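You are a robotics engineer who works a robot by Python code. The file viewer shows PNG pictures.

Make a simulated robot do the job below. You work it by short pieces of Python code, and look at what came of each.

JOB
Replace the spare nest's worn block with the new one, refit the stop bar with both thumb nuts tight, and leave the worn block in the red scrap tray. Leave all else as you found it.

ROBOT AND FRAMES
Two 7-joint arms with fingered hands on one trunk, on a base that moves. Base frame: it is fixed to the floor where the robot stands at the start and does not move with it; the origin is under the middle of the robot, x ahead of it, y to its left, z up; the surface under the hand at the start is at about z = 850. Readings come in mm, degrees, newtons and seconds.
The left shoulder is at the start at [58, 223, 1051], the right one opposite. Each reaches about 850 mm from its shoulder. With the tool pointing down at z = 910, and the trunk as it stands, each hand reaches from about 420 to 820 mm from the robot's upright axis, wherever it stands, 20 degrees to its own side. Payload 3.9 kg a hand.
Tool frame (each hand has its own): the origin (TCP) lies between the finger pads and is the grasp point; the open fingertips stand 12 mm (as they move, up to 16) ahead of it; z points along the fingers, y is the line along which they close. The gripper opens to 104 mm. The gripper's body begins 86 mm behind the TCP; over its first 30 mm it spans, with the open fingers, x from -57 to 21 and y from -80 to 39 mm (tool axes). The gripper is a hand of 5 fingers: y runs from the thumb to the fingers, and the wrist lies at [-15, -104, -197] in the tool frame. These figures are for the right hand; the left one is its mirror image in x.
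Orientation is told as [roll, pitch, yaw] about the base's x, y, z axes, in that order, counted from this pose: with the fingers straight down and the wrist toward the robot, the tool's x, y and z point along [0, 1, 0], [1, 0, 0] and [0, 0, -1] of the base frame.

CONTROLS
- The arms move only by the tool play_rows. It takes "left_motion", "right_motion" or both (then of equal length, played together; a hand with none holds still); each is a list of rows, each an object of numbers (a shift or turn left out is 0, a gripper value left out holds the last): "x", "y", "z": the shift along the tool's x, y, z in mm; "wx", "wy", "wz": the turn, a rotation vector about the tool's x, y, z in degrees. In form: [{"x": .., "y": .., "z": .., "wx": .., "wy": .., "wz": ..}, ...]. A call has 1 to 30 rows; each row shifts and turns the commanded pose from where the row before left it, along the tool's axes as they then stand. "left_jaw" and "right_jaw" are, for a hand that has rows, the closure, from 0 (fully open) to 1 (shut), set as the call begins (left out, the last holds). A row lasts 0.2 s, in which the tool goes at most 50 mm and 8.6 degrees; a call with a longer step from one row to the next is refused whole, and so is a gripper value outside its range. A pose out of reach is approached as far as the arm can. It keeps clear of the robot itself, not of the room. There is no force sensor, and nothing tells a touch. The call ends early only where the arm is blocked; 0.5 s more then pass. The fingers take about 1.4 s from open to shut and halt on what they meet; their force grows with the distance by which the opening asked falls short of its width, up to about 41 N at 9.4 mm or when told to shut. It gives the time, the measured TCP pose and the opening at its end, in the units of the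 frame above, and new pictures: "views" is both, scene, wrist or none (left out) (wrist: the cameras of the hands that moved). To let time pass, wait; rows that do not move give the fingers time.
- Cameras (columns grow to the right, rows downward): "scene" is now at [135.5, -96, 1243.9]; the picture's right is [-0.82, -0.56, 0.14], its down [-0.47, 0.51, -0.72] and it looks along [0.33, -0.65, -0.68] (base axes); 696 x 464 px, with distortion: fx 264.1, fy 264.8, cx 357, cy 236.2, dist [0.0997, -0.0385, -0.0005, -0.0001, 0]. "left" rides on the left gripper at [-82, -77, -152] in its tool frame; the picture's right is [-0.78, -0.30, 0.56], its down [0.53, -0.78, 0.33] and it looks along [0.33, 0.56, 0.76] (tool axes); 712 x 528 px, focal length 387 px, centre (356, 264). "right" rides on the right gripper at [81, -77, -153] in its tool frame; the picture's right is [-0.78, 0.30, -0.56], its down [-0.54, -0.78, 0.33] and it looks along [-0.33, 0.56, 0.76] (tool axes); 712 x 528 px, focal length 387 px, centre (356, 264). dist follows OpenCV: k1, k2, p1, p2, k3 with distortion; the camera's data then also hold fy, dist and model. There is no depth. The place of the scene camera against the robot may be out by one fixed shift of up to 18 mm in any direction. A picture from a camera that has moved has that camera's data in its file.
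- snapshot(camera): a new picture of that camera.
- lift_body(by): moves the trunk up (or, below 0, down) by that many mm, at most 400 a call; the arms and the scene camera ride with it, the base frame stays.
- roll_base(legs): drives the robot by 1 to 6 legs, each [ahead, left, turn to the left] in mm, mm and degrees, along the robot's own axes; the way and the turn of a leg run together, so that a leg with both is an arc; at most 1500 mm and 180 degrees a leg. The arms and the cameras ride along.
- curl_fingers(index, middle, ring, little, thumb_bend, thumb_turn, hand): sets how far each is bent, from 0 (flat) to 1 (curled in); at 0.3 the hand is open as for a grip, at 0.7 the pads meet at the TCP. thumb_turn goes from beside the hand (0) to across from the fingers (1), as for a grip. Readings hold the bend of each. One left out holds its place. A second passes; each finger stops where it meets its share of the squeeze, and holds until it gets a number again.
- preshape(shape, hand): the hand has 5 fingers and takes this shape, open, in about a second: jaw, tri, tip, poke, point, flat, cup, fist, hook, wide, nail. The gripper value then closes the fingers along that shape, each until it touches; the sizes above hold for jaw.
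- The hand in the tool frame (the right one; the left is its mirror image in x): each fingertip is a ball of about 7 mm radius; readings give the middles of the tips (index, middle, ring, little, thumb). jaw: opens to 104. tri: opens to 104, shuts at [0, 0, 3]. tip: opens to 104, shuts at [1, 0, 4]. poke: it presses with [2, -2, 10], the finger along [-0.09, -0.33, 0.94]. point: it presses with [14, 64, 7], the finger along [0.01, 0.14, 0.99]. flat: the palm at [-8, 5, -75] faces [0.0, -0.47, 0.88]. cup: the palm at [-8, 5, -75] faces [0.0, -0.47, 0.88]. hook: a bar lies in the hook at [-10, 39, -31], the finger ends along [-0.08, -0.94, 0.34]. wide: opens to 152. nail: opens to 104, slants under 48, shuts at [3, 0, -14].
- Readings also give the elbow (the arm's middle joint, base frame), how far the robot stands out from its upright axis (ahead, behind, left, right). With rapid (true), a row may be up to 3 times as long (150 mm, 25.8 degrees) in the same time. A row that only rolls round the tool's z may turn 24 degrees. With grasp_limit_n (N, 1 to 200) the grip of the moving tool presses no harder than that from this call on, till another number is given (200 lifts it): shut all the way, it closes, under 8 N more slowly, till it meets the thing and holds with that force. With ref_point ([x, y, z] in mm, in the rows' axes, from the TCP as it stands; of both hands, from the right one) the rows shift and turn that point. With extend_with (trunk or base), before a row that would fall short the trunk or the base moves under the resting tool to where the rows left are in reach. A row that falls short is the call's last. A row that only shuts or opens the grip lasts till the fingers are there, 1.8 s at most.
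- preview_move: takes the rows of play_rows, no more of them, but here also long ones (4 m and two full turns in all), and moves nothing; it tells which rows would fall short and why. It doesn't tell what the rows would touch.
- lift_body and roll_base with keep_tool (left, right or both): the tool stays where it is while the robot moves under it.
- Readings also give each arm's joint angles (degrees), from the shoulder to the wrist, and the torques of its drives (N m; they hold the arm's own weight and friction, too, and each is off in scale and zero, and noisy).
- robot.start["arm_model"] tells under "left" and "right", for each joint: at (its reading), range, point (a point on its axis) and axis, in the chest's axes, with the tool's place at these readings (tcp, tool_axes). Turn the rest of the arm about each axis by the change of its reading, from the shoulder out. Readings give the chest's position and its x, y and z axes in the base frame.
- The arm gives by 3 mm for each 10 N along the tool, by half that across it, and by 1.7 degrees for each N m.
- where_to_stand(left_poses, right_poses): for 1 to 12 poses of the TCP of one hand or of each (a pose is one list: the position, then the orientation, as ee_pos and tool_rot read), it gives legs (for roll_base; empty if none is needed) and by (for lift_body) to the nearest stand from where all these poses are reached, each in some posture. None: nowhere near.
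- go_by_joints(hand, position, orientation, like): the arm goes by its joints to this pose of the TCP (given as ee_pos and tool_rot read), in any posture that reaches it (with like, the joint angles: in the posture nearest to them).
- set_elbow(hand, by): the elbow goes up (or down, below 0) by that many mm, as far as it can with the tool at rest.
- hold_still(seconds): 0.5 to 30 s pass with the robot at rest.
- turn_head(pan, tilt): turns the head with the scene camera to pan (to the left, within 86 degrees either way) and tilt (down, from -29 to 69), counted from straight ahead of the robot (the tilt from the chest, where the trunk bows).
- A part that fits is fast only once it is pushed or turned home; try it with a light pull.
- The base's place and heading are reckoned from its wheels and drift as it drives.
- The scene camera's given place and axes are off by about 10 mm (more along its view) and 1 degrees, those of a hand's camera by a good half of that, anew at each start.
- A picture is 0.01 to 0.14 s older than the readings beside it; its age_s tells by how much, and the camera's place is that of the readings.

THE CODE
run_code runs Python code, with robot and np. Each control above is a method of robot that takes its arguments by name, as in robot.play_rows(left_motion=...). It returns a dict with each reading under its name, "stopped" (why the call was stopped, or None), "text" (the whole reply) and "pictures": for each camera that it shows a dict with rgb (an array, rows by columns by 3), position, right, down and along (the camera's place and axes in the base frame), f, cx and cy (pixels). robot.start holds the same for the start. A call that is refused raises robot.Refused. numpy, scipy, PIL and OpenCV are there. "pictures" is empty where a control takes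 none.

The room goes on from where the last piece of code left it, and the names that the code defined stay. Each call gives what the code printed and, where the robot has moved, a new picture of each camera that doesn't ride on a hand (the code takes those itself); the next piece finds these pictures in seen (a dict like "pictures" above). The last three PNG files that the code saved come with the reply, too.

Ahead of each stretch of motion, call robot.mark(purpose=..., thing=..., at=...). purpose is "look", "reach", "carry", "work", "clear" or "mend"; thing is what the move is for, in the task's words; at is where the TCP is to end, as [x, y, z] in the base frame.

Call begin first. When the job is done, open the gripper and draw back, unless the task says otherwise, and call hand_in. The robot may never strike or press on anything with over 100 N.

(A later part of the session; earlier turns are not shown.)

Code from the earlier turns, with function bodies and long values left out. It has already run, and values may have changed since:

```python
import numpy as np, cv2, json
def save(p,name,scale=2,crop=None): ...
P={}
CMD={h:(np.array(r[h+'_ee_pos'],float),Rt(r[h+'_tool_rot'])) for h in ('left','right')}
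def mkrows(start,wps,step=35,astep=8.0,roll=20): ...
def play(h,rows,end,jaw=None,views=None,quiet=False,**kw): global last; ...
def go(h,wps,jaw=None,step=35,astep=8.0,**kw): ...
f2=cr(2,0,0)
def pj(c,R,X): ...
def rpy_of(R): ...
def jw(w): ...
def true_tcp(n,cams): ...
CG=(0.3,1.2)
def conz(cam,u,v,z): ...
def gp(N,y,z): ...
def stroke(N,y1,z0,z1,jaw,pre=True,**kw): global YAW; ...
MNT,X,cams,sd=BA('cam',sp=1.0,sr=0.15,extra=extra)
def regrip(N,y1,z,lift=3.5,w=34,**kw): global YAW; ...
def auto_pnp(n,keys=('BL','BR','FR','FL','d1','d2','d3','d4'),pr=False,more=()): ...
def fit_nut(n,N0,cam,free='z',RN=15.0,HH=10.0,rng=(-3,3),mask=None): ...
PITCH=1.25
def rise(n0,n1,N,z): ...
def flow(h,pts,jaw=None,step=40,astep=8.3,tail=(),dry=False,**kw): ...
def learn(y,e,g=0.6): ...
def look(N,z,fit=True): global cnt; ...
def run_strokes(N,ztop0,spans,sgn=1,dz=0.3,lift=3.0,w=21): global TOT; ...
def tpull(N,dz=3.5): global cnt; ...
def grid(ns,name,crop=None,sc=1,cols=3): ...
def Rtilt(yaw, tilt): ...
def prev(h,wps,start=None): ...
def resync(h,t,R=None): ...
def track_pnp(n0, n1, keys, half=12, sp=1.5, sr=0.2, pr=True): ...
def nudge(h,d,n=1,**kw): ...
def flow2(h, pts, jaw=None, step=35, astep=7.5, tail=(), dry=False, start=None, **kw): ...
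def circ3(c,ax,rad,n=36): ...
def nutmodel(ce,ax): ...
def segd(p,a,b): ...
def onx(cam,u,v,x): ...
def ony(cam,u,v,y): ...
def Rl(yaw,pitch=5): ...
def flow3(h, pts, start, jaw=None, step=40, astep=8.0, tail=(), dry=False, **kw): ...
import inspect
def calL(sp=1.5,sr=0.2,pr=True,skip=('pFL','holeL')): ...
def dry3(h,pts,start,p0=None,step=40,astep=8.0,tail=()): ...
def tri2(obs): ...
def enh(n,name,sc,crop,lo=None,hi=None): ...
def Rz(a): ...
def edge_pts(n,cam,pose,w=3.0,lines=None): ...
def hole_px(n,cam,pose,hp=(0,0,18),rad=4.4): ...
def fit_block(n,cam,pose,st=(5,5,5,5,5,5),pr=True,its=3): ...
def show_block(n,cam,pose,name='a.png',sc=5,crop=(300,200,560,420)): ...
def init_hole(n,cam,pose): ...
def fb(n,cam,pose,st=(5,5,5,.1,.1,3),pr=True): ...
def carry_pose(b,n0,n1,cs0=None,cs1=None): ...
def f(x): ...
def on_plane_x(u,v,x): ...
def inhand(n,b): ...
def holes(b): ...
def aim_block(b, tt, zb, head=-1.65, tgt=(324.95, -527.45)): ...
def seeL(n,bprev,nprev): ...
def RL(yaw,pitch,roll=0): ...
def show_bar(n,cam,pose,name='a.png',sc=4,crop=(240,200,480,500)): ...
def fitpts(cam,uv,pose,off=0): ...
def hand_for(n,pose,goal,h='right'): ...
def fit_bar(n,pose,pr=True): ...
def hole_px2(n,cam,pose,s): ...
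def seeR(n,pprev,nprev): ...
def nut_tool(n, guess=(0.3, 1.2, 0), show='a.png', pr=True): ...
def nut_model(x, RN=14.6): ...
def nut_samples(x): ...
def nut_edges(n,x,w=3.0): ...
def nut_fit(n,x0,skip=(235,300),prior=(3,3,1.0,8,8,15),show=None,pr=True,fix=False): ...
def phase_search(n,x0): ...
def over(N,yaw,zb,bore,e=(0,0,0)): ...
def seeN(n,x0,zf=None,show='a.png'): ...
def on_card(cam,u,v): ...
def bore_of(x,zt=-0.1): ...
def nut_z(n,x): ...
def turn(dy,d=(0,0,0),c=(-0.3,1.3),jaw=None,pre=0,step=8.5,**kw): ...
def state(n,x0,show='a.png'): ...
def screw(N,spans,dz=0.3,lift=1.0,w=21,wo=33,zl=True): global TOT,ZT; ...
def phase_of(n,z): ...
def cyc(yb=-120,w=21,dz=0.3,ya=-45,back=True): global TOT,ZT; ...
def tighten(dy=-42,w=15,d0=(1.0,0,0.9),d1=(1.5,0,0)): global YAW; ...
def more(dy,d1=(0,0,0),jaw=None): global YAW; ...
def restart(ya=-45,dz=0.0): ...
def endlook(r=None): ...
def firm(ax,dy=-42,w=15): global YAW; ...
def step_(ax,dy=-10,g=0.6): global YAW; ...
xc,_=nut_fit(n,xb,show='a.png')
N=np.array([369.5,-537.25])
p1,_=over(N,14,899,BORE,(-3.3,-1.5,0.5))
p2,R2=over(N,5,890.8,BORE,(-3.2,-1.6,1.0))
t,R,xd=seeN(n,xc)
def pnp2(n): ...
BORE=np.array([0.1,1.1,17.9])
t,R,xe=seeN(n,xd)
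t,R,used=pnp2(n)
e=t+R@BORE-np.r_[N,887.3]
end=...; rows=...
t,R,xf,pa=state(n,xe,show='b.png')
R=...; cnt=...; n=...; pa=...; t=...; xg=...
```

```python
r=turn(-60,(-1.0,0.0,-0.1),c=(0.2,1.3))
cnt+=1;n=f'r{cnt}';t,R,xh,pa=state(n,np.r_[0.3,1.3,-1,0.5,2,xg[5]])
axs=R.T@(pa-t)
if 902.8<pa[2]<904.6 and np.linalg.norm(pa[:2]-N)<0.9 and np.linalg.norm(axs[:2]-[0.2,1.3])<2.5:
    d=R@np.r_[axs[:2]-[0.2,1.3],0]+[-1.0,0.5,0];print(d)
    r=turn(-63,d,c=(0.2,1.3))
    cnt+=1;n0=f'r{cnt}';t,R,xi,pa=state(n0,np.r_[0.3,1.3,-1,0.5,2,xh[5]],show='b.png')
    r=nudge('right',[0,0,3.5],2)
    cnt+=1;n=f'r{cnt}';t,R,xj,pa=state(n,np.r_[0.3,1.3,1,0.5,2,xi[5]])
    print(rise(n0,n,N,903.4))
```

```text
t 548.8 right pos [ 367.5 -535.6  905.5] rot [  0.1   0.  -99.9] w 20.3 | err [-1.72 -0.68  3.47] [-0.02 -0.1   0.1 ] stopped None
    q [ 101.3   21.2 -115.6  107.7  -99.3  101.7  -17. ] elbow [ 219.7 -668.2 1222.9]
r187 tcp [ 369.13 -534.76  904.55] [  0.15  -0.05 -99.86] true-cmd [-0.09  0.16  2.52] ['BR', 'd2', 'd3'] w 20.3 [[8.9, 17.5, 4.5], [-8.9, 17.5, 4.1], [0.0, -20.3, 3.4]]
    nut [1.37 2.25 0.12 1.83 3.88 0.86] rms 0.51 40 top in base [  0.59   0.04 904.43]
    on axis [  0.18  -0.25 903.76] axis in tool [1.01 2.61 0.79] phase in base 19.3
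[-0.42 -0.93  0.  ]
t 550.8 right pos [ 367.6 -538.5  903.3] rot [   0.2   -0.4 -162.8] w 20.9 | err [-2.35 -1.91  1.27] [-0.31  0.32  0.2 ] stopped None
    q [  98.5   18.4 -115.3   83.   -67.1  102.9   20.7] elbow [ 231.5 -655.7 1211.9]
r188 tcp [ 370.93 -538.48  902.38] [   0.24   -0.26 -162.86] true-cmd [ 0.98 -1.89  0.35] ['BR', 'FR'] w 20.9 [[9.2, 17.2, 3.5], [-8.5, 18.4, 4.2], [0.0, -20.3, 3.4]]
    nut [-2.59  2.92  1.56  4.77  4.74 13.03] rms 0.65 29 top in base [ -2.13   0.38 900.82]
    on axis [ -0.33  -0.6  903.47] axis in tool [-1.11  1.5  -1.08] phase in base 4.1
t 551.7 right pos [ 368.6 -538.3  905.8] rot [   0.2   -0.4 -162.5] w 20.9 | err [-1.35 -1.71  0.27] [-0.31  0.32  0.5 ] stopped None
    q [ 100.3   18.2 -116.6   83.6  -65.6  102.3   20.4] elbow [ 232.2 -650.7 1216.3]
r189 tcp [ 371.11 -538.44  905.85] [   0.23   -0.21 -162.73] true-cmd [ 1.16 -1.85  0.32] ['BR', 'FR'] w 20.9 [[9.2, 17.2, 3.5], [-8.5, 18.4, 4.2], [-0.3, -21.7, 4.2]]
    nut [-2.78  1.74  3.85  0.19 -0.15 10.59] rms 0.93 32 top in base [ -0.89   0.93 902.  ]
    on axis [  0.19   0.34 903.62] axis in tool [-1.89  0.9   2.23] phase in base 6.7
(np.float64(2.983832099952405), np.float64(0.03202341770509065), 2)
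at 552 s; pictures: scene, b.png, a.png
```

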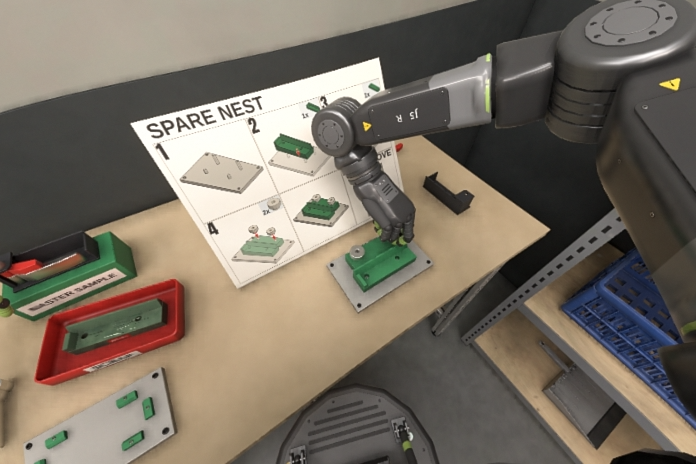

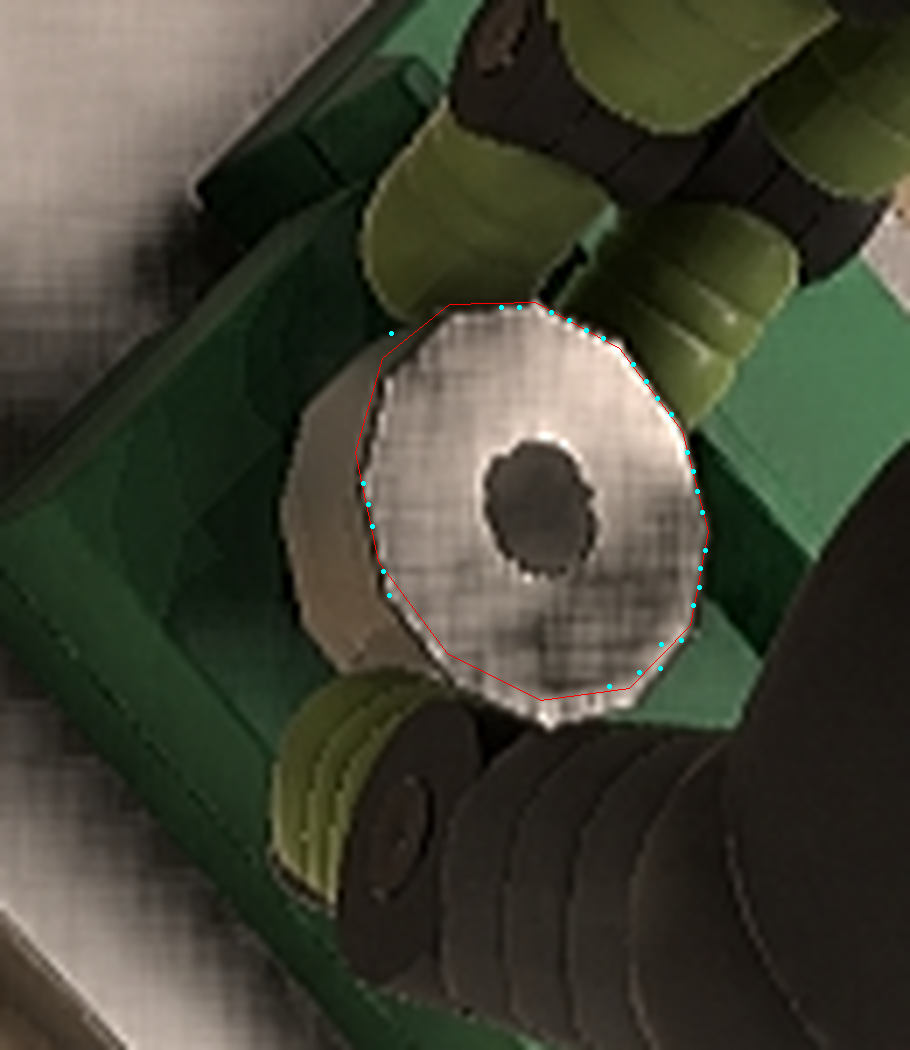

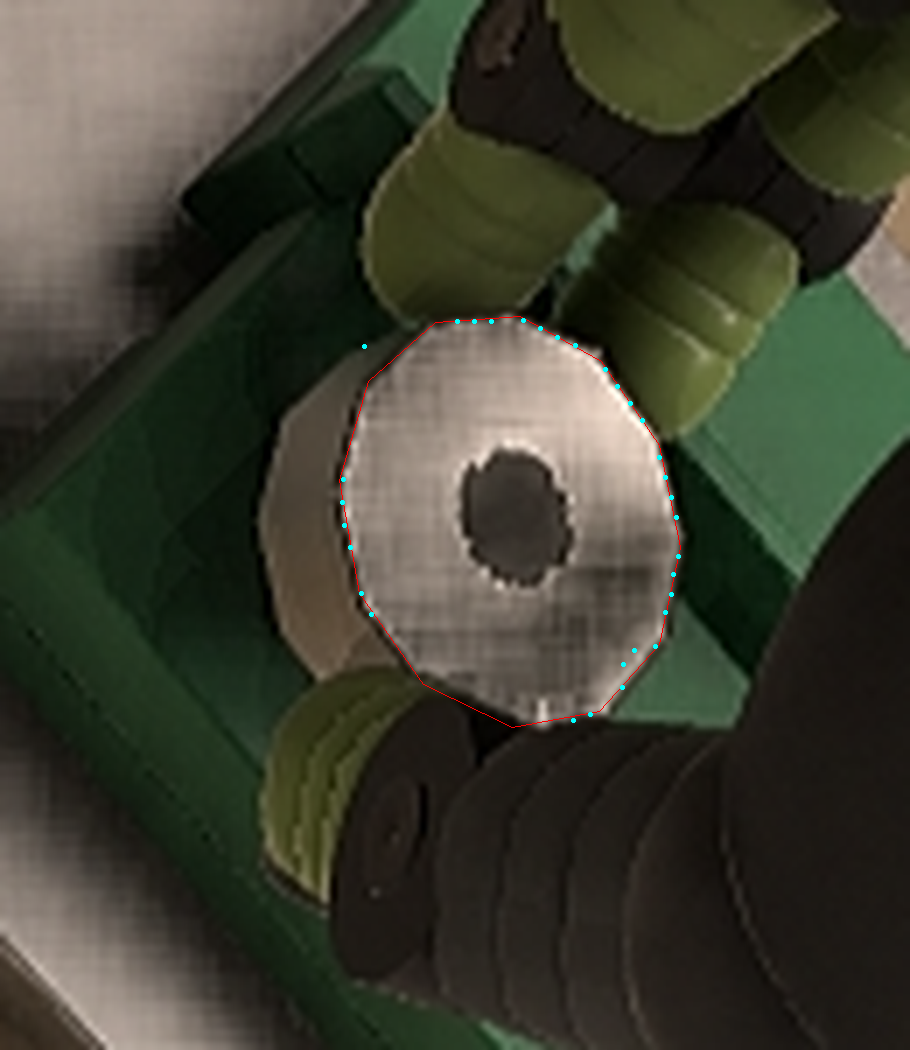

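```python
ET={'y':[-165,-122,-100,-45,15],'ex':[1.4,0.4,-0.2,-2.0,-3.2],'ey':[-1.9,-0.5,0.1,-1.2,-1.5],'ez':[0.5,1.3,1.5,1.2,0.7]}
YAW=-163;ZT=903.5;TOT=-168
def long_stroke(zs):
    global ZT,TOT
    regrip(N,15,zs,lift=3.0,w=34,quiet=True)
    n,t,R,c,ph,sc,used=look(N,ZT);e=R.T@(np.r_[N,ZT]-t);et=t-CMD['right'][0];print(n,'start: axis in tool',e,'nut',c-np.r_[N,0],round(ph),round(sc),phase_of(n,ZT),used,'err',et)
    et[2]=np.clip(et[2],-1,1.6);learn(15,et)
    if sc<400 or np.linalg.norm(e[:2]-CG)>3.2 or not -2.8<e[2]<3.0: save(P[n],'a.png',6,(270,260,420,430));print('halt');return False
    r=stroke(N,-165,min(zs,ZT+1.0),ZT+0.2,jw(21),quiet=True);TOT-=180;ZT-=0.6
    n,t,R,c,ph,sc,used=look(N,ZT);et=t-CMD['right'][0];et[2]=np.clip(et[2],-1,1.6);learn(-165,et,0.4)
    print('   ',n,'total',TOT,'expect',round(ZT,2),'w',r['right_width'],'nut',c-np.r_[N,0],round(ph),round(sc),'in tool',R.T@(np.r_[N,ZT]-t),P[n]['tips'][[0,1,4],0],used,r['stopped'],'short' if 'out of reach' in r['text'] else '')
    save(P[n],'a.png',6,(270,260,420,430))
    return not(r['stopped'] or 'out of reach' in r['text'] or sc<380)
for i in range(3):
    if not long_stroke(904.0): break
```

```text
r190 start: axis in tool [0.43 1.72 0.38] nut [  0.13   0.23 903.95] 6 760 (np.float64(9.4), np.float64(904.34), 0.38) ['BL', 'd3'] err [-3.66 -1.77  0.59]
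    r191 total -348 expect 902.9 w 22.3 nut [  0.19   0.29 903.23] 22 610 in tool [1.04 1.98 0.84] [ 7.6 -9.1 -0.7] ['BR', 'FR', 'd2'] None 
r192 start: axis in tool [-0.07  0.57  1.54] nut [  0.26   0.48 902.98] 17 831 (np.float64(23.4), np.float64(903.51), 0.31) ['BL', 'd3', 'd6'] err [-2.96 -1.14  1.07]
    r193 total -528 expect 902.3 w 22.3 nut [ -0.17   0.09 903.58] 23 565 in tool [1.55 2.24 0.62] [ 8.4 -9.5 -0.4] ['BR', 'FR', 'd2'] None 
r194 start: axis in tool [0.15 0.87 1.04] nut [  0.16   0.25 902.42] 24 881 (np.float64(27.0), np.float64(902.84), 0.56) ['BL', 'd3', 'd6'] err [-2.88 -1.13  0.24]
    r195 total -708 expect 901.7 w 22.5 nut [ -0.12   0.14 901.65] 18 611 in tool [1.04 1.58 1.15] [ 8.4 -9.4  0.7] ['BR', 'FR', 'd2'] None
at 578 s; pictures: scene, a.png
```

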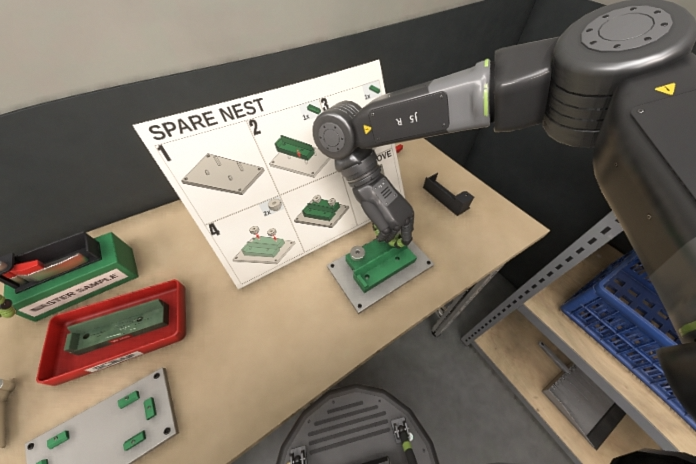

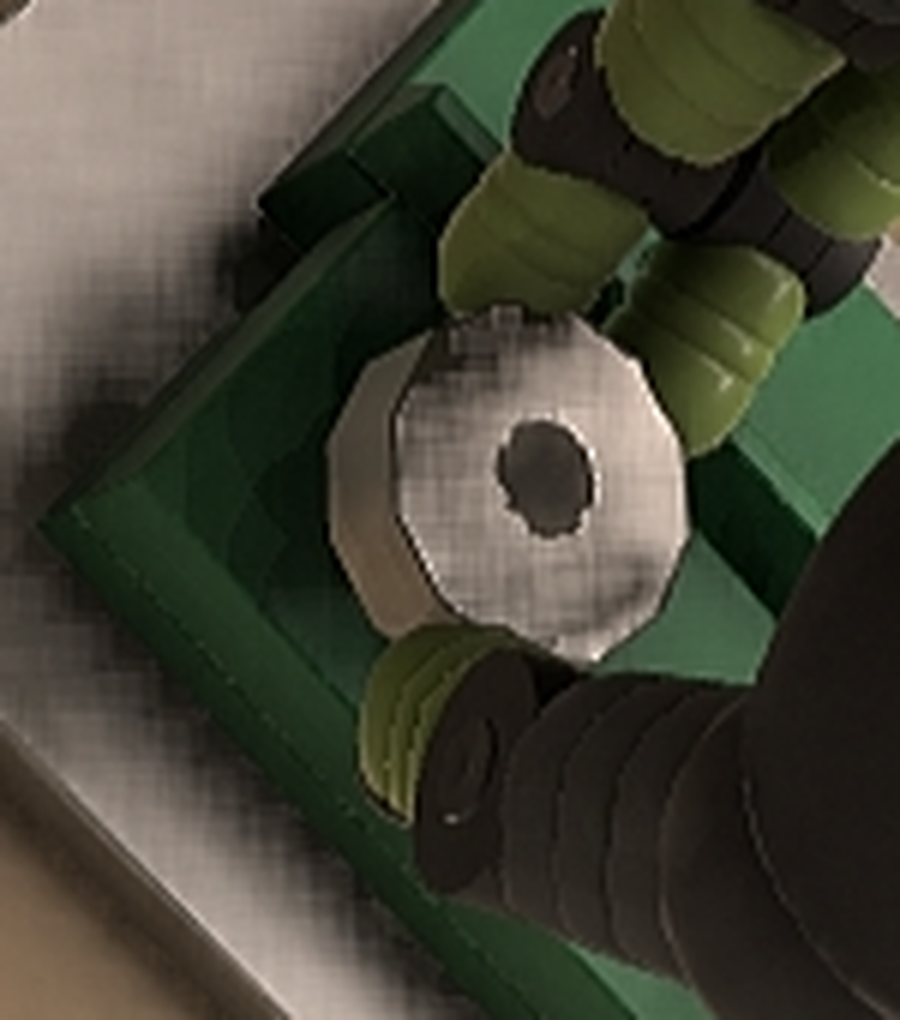

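```python
ZT=901.85
exec(inspect.getsource(long_stroke).replace('min(zs,ZT+1.0),ZT+0.2','min(zs,ZT+1.6),ZT+0.7').replace('<3.0:','<3.3:'))
for i in range(2):
    if not long_stroke(903.9): break
```

```text
r196 start: axis in tool [-0.09  0.91  3.01] nut [  0.35   0.23 901.73] 13 838 (np.float64(26.8), np.float64(902.38), 0.48) ['BL', 'd3', 'd6'] err [-2.82 -0.76  1.45]
    r197 total -888 expect 901.25 w 23.0 nut [  0.12   0.14 900.78] 19 587 in tool [1.4  1.17 0.8 ] [ 8.8 -9.6 -0.6] ['BR', 'FR', 'd2'] None 
r198 start: axis in tool [-0.61  2.24  2.3 ] nut [  0.18   0.27 901.09] 22 880 (np.float64(26.6), np.float64(901.61), 0.46) ['BL', 'd3'] err [-4.12 -0.34  0.73]
    r199 total -1068 expect 900.65 w 22.1 nut [ -0.04   0.21 900.77] 23 581 in tool [-0.17  0.82  0.88] [ 7.8 -9.3 -1. ] ['BR', 'FR', 'd2'] None
at 595 s; pictures: scene, a.png
```

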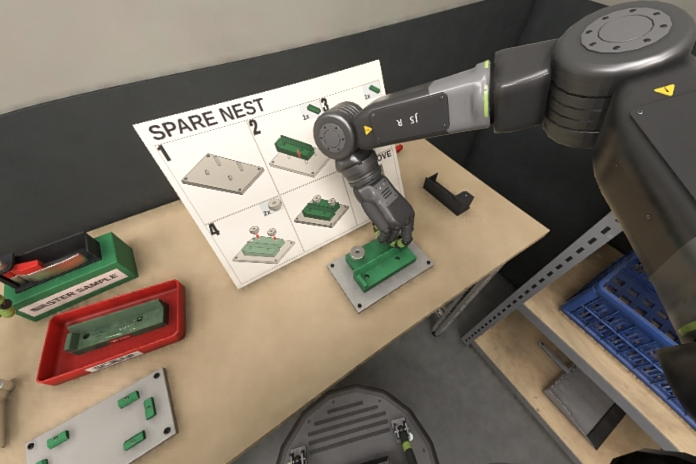

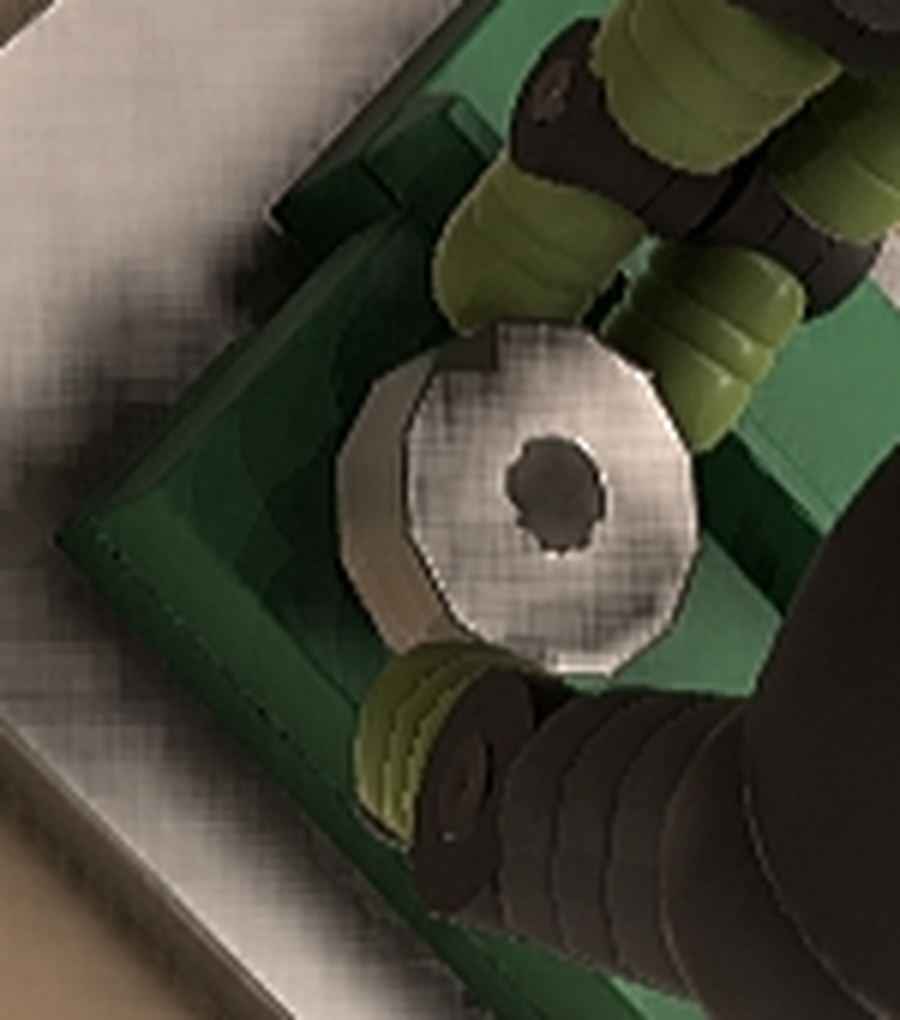

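```python
def short(yb=-125,ya=-44,lift=1.0,dz=0.2):
    global ZT,TOT
    regrip(N,ya,ZT+dz,lift=lift,w=34,quiet=True)
    n,t,R,c,ph,sc,used=look(N,ZT);e=R.T@(np.r_[N,ZT]-t);et=t-CMD['right'][0]
    print(n,'start: axis in tool',e,'nut',round(c[2],1),round(sc),phase_of(n,ZT),'err',et)
    et[2]=np.clip(et[2],-1,3.5);learn(ya,et,0.5);save(P[n],'b.png',6,(270,260,420,430))
    if sc<380 or np.linalg.norm(e[:2]-CG)>3.2 or not -2.5<e[2]<2.8: print('halt');return False
    r=stroke(N,yb,ZT+dz,ZT+dz+PITCH*(yb-ya)/360,jw(21),quiet=True);TOT+=yb-ya;ZT+=PITCH*(yb-ya)/360*0.93
    n,t,R,c,ph,sc,used=look(N,ZT,False);et=t-CMD['right'][0];et[2]=np.clip(et[2],-1,3.0);learn(yb,et,0.3)
    tp=P[n]['tips'][[0,1,4]];ax=R.T@(np.r_[N,ZT]-t)
    print('   ',n,'total',TOT,'expect',round(ZT,2),'w',r['right_width'],phase_of(n,ZT),'in tool',ax,tp[:,0],'yaw',round(rpy_of(R)[2],1),r['stopped'])
    save(P[n],'a.png',6,(270,260,420,430))
    return not(r['stopped'] or 'out of reach' in r['text'] or r['right_width']<17 or (ZT<898.6 and tp[2,0]-ax[0]<-3.8))
ZT=900.6
ok=short(lift=3.5)
for i in range(4):
    if not ok: break
    ok=short()
```

```text
r200 start: axis in tool [-1.56  3.96  2.26] nut 899.7 639 (np.float64(24.6), np.float64(900.68), 0.38) err [-2.78  2.03  3.27]
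halt
at 597 s; pictures: scene, b.png
```

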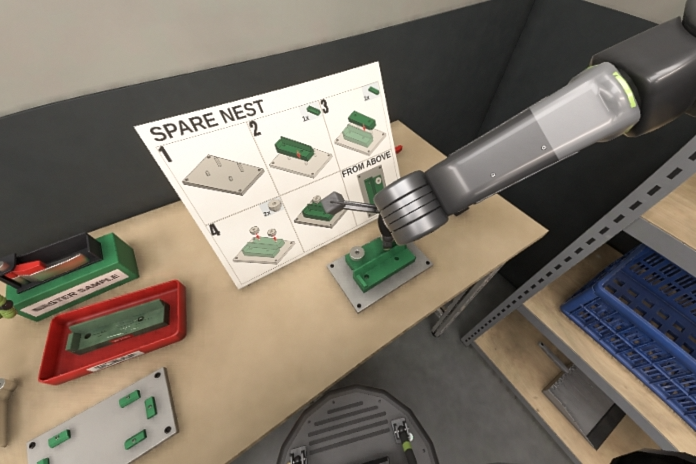

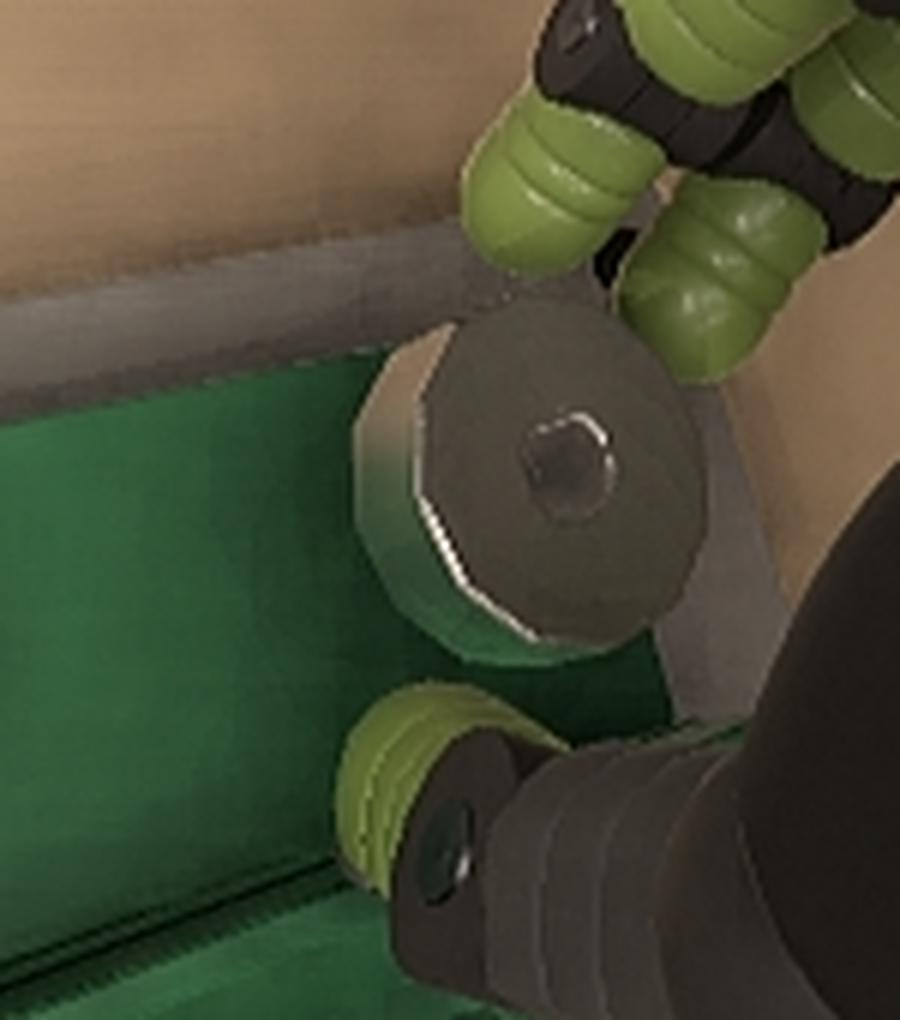

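```python
print(ET)
i=ET['y'].index(-45);ET['ex'][i]=-2.6;ET['ey'][i]=1.0;ET['ez'][i]=2.6;ET['ey'][2]=0.5;ET['ez'][2]=2.0;ET['ez'][1]=1.8
go('right',[(*gp(N,-44,ZT+0.2),1)],jaw=jw(21),quiet=True)
r=stroke(N,-125,ZT+0.2,ZT-0.1,None,pre=False,quiet=True);TOT-=81;ZT-=0.26
ax=endlook();print(true_tcp(f'r{cnt}',cams)[0]-CMD['right'][0])
ok=abs(ax[0])<3
for i in range(4):
    if not ok: break
    ok=short()
```

```text
{'y': [-165, -122, -100, -45, 15], 'ex': [np.float64(1.7221738156844373), np.float64(0.4), np.float64(-0.2), np.float64(-2.383848663345544), np.float64(-3.6334232821602734)], 'ey': [np.float64(-0.3880233986229998), np.float64(-0.5), np.float64(0.1), np.float64(0.07082136703044228), np.float64(-0.5613723940228613)], 'ez': [np.float64(0.20948811567441572), np.float64(1.3), np.float64(1.5), np.float64(2.2533000789588855), np.float64(0.882352353953964)]}
r201 end: axis in tool [ 1.45  2.02 -2.29] w 24.3 tips [[8.8, 18.5, 4.3], [-8.7, 16.7, 2.1], [0.0, -19.4, 2.4]] finger lag [-3. -8.  4.] nut (np.float64(12.0), np.float64(900.67), 0.58) yaw -124.7 -125 None [16.22, 0.68, 5.19, -0.12, 0.07, 1.14, 0.0]
[ 0.    0.83 -0.77]
r202 start: axis in tool [ 0.47  0.27 -2.41] nut 900.1 543 (np.float64(10.0), np.float64(900.35), 0.48) err [-2.08  0.19 -0.04]
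    r203 total -1230 expect 900.08 w 20.4 (np.float64(0.5), np.float64(900.26), 0.69) in tool [ 1.75  2.08 -1.45] [ 9.  -8.5  0.5] yaw -124.7 None
r204 start: axis in tool [ 0.9   0.86 -1.26] nut 899.9 536 (np.float64(0.6), np.float64(900.48), 0.74) err [-2.52 -0.09 -0.14]
    r205 total -1311 expect 899.82 w 22.4 (np.float64(13.9), np.float64(899.6), 0.61) in tool [ 1.42  2.12 -1.02] [ 9.3 -9.2 -0.6] yaw -124.6 None
r206 start: axis in tool [ 0.18  1.44 -0.2 ] nut 899.4 603 (np.float64(9.3), np.float64(899.85), 0.55) err [-2.53  0.49  0.2 ]
    r207 total -1392 expect 899.56 w 24.3 (np.float64(20.1), np.float64(899.33), 0.48) in tool [ 0.17  1.51 -0.68] [ 7.5 -9.2  0.4] yaw -125.0 None
r208 start: axis in tool [ 0.54  0.97 -1.14] nut 899.0 535 (np.float64(20.5), np.float64(899.45), 0.48) err [-2.49  0.02 -0.94]
    r209 total -1473 expect 899.29 w 21.6 (np.float64(16.3), np.float64(899.1), 0.6) in tool [ 0.75  1.78 -0.7 ] [ 7.8 -9.5 -0.7] yaw -124.6 None
at 624 s; pictures: scene, b.png, a.png
```

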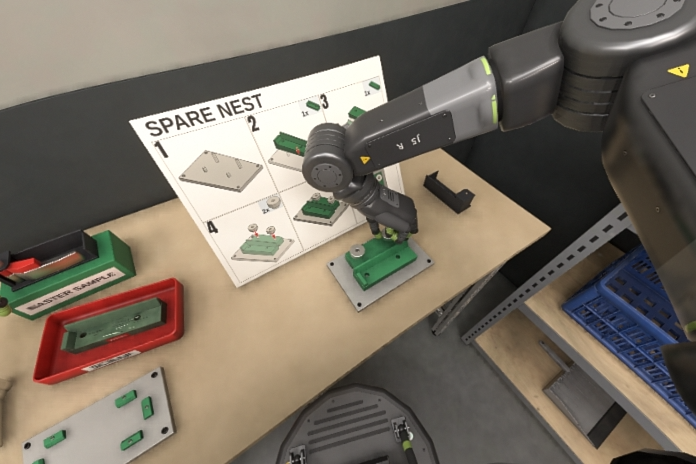

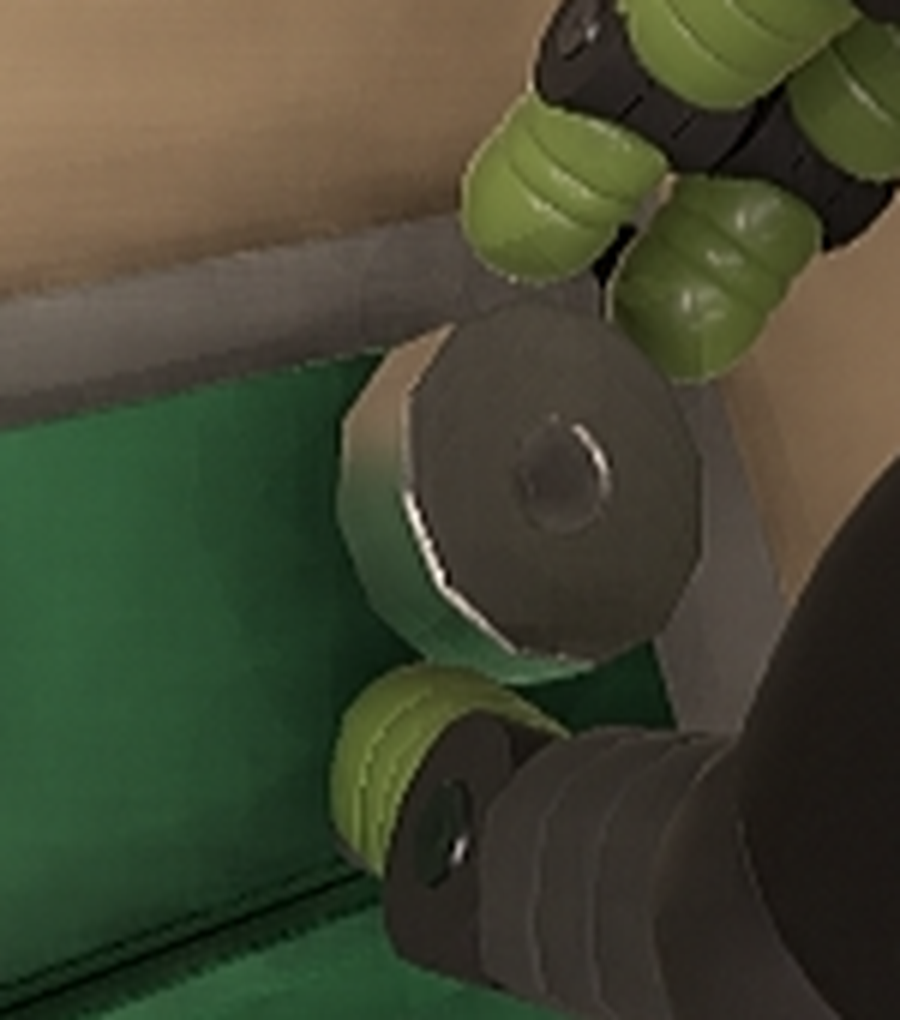

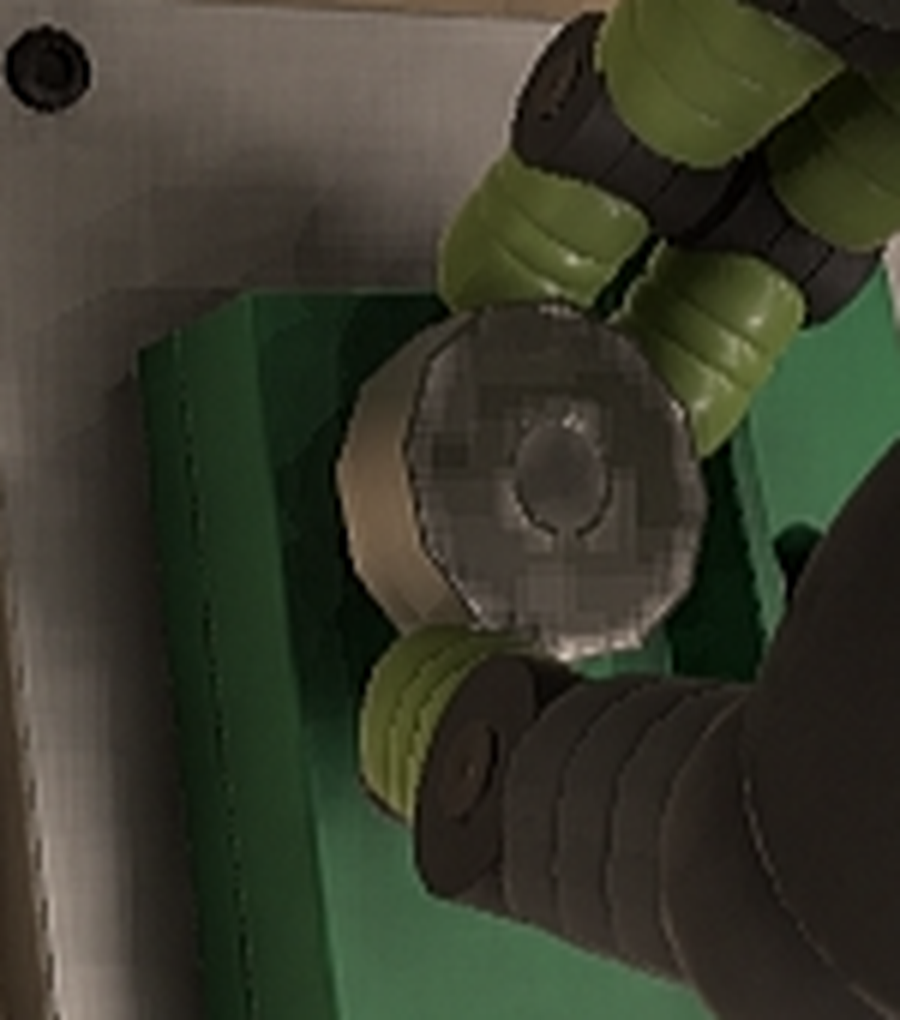

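```python
ZT=899.15
for i in range(5):
    if not short(dz=0.3): break
```

```text
r210 start: axis in tool [-0.35  1.51 -0.15] nut 898.9 602 (np.float64(14.1), np.float64(899.37), 0.44) err [-2.27  0.86 -0.72]
    r211 total -1554 expect 898.89 w 22.6 (np.float64(28.2), np.float64(898.51), 0.52) in tool [ 0.06  1.24 -0.25] [ 8.3 -9.  -1.5] yaw -124.7 None
r212 start: axis in tool [-0.13  0.46  0.28] nut 898.6 609 (np.float64(25.9), np.float64(898.9), 0.48) err [-1.56  0.32 -0.52]
    r213 total -1635 expect 898.63 w 24.3 (np.float64(8.7), np.float64(898.23), 0.9) in tool [-0.41  1.31 -1.23] [ 7.6 -9.1 -1. ] yaw -124.8 None
r214 start: axis in tool [-0.1   1.48  0.62] nut 898.3 581 (np.float64(6.9), np.float64(898.76), 0.41) err [-1.9   0.89 -0.19]
    r215 total -1716 expect 898.37 w 23.7 (np.float64(27.4), np.float64(898.3), 0.47) in tool [0.83 1.61 0.68] [ 7.8 -9.4 -1.2] yaw -124.5 None
r216 start: axis in tool [-0.14  0.86 -0.1 ] nut 898.1 533 (np.float64(25.5), np.float64(898.69), 0.61) err [-1.39  0.73 -0.75]
    r217 total -1797 expect 898.1 w 22.0 (np.float64(7.8), np.float64(898.42), 0.59) in tool [0.7  1.85 0.56] [ 9.8 -8.8 -0.9] yaw -124.6 None
r218 start: axis in tool [0.4  2.3  1.16] nut 897.9 522 (np.float64(4.6), np.float64(898.3), 0.48) err [-2.54  1.37  0.31]
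    r219 total -1878 expect 897.84 w 22.7 (np.float64(12.8), np.float64(897.74), 0.78) in tool [1.67 1.85 0.28] [ 7.6 -8.6 -0.3] yaw -124.3 None
at 654 s; pictures: scene, b.png, a.png
```

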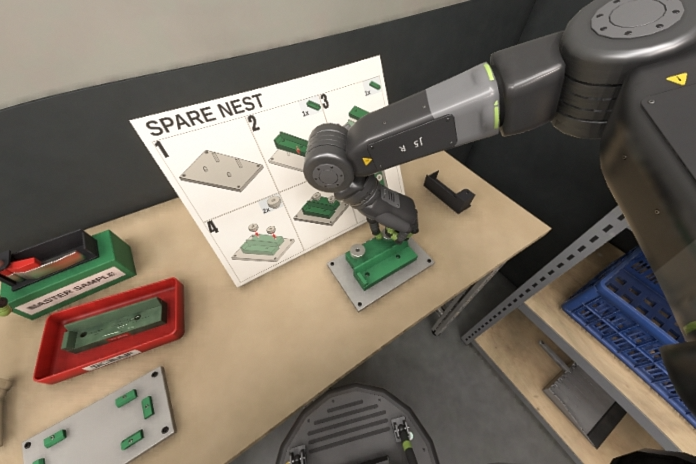

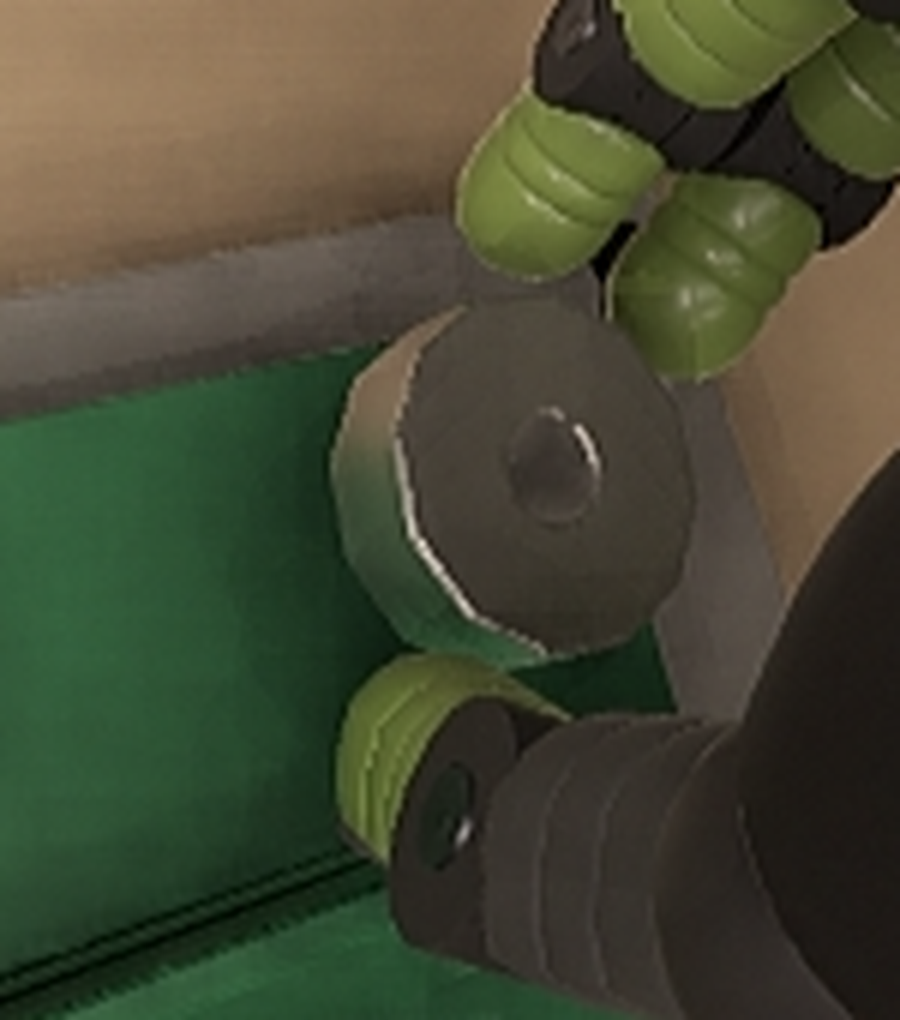

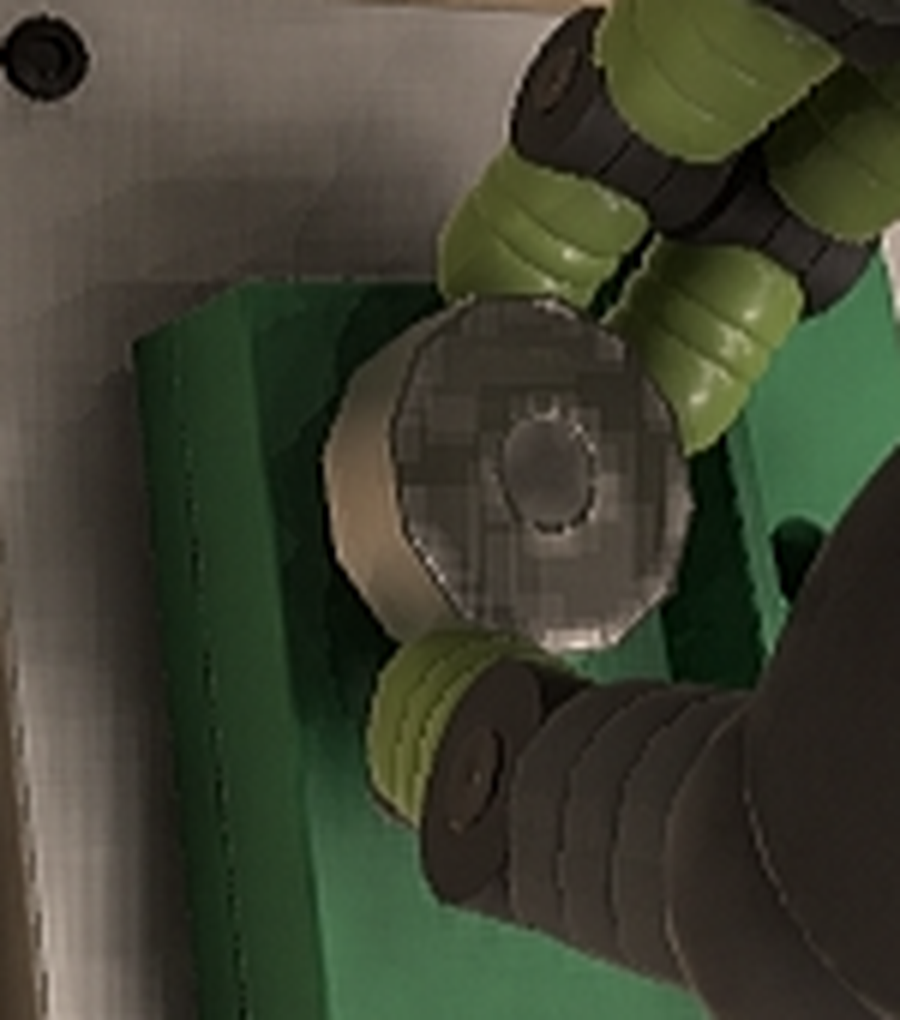

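```python
ok=short(dz=0.3)
if ok: ok=short(dz=0.3)
```

```text
r220 start: axis in tool [-0.3   1.62  0.58] nut 897.6 527 (np.float64(12.9), np.float64(897.8), 0.48) err [-2.    1.74  0.16]
    r221 total -1959 expect 897.58 w 22.7 (np.float64(1.4), np.float64(897.55), 0.89) in tool [0.01 1.49 0.35] [ 7.  -8.2 -2.8] yaw -124.4 None
r222 start: axis in tool [ 0.82  0.78 -0.32] nut 897.4 540 (np.float64(5.7), np.float64(897.67), 0.46) err [-2.11  0.7  -0.6 ]
    r223 total -2040 expect 897.32 w 22.2 (np.float64(24.2), np.float64(897.35), 0.7) in tool [ 2.67  1.06 -0.2 ] [ 9.3 -9.2 -4.3] yaw -124.5 None
at 666 s; pictures: scene, b.png, a.png
```

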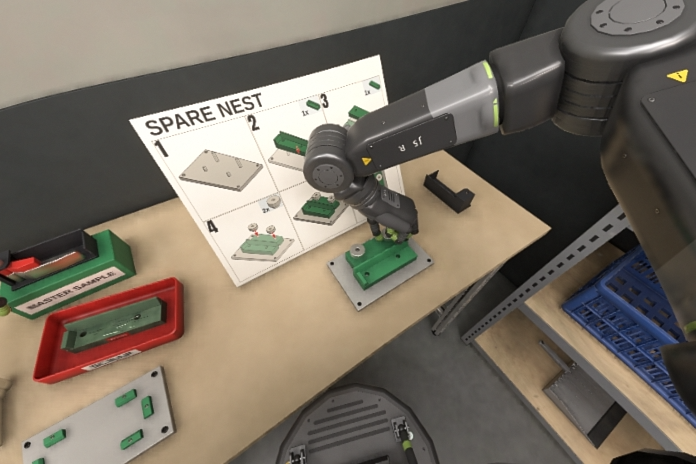

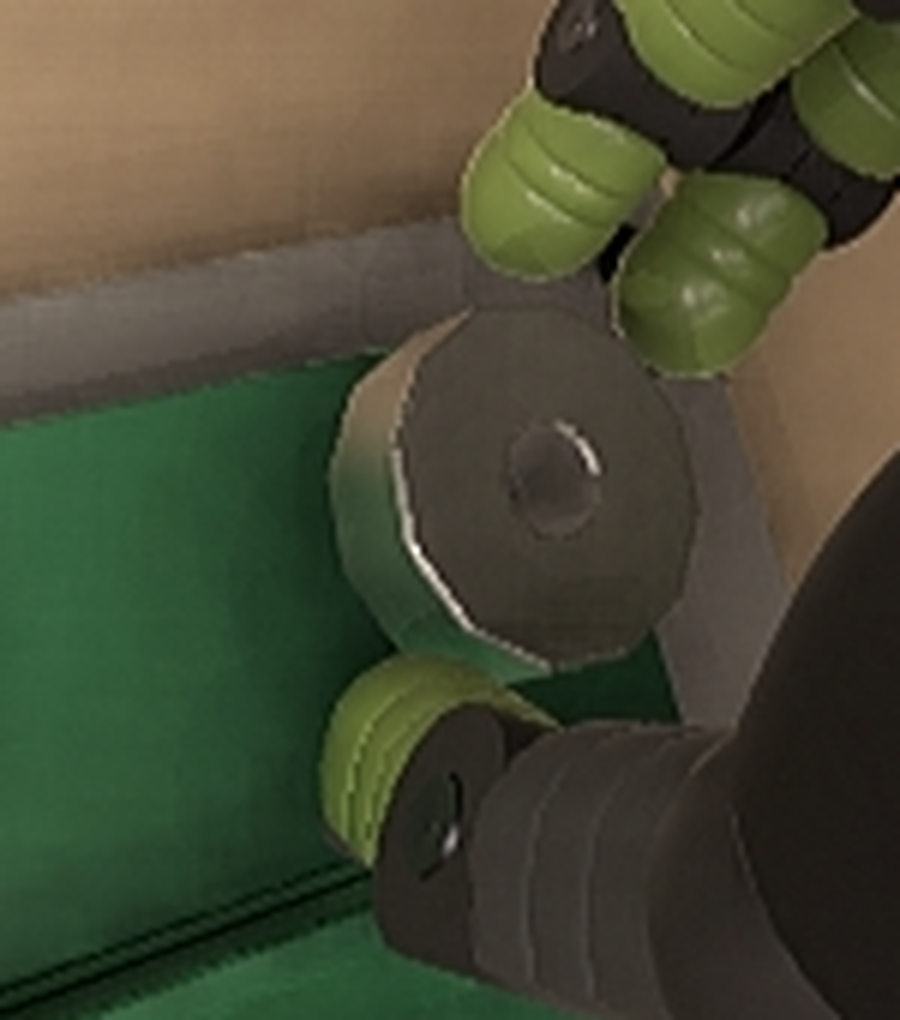

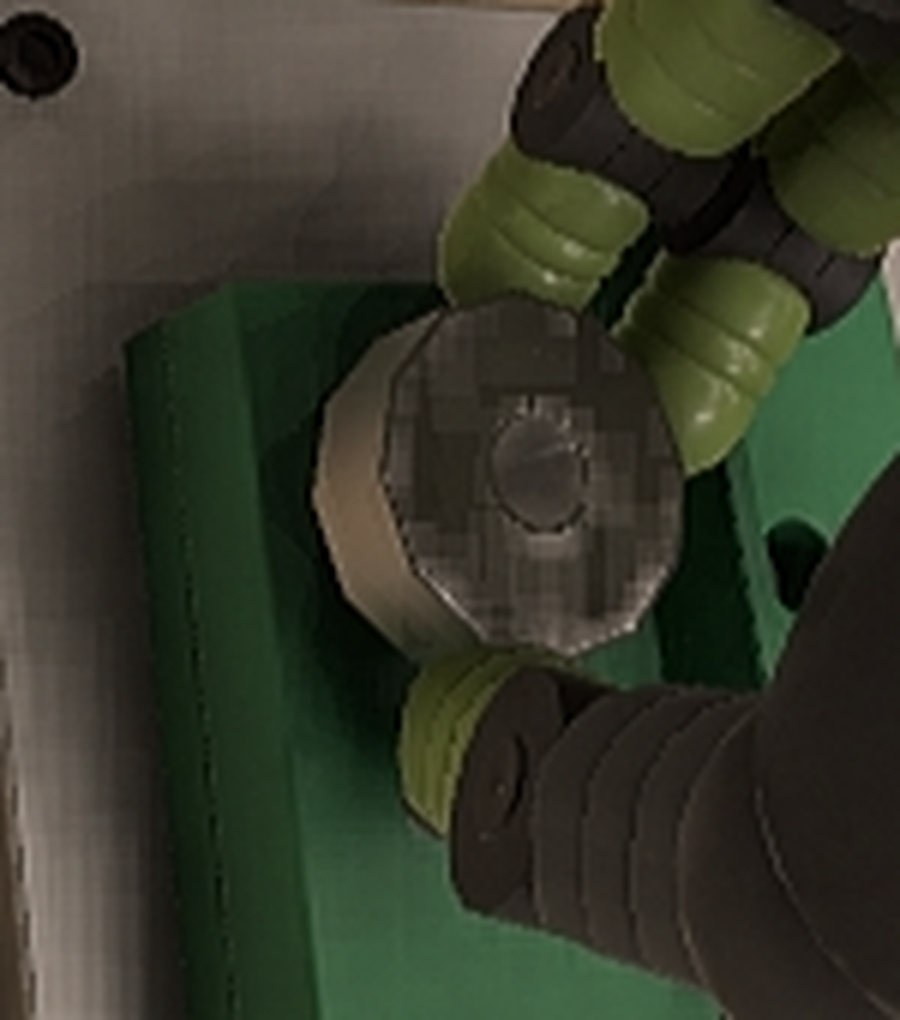

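```python
robot.mark(purpose='work',thing='right thumb nut (tighten)',at=[369.5,-537.3,897.5])
ZT=897.5
ax=restart()
```

```text
r224 start: axis in tool [ 0.57  1.03 -0.03] nut (np.float64(25.0), np.float64(897.67), 0.65) err [-2.13  0.76 -0.34] [[9.0, 24.6, 3.9], [-8.0, 25.1, 3.8], [1.2, -24.6, 2.5]]
at 669 s; pictures: scene, b.png
```

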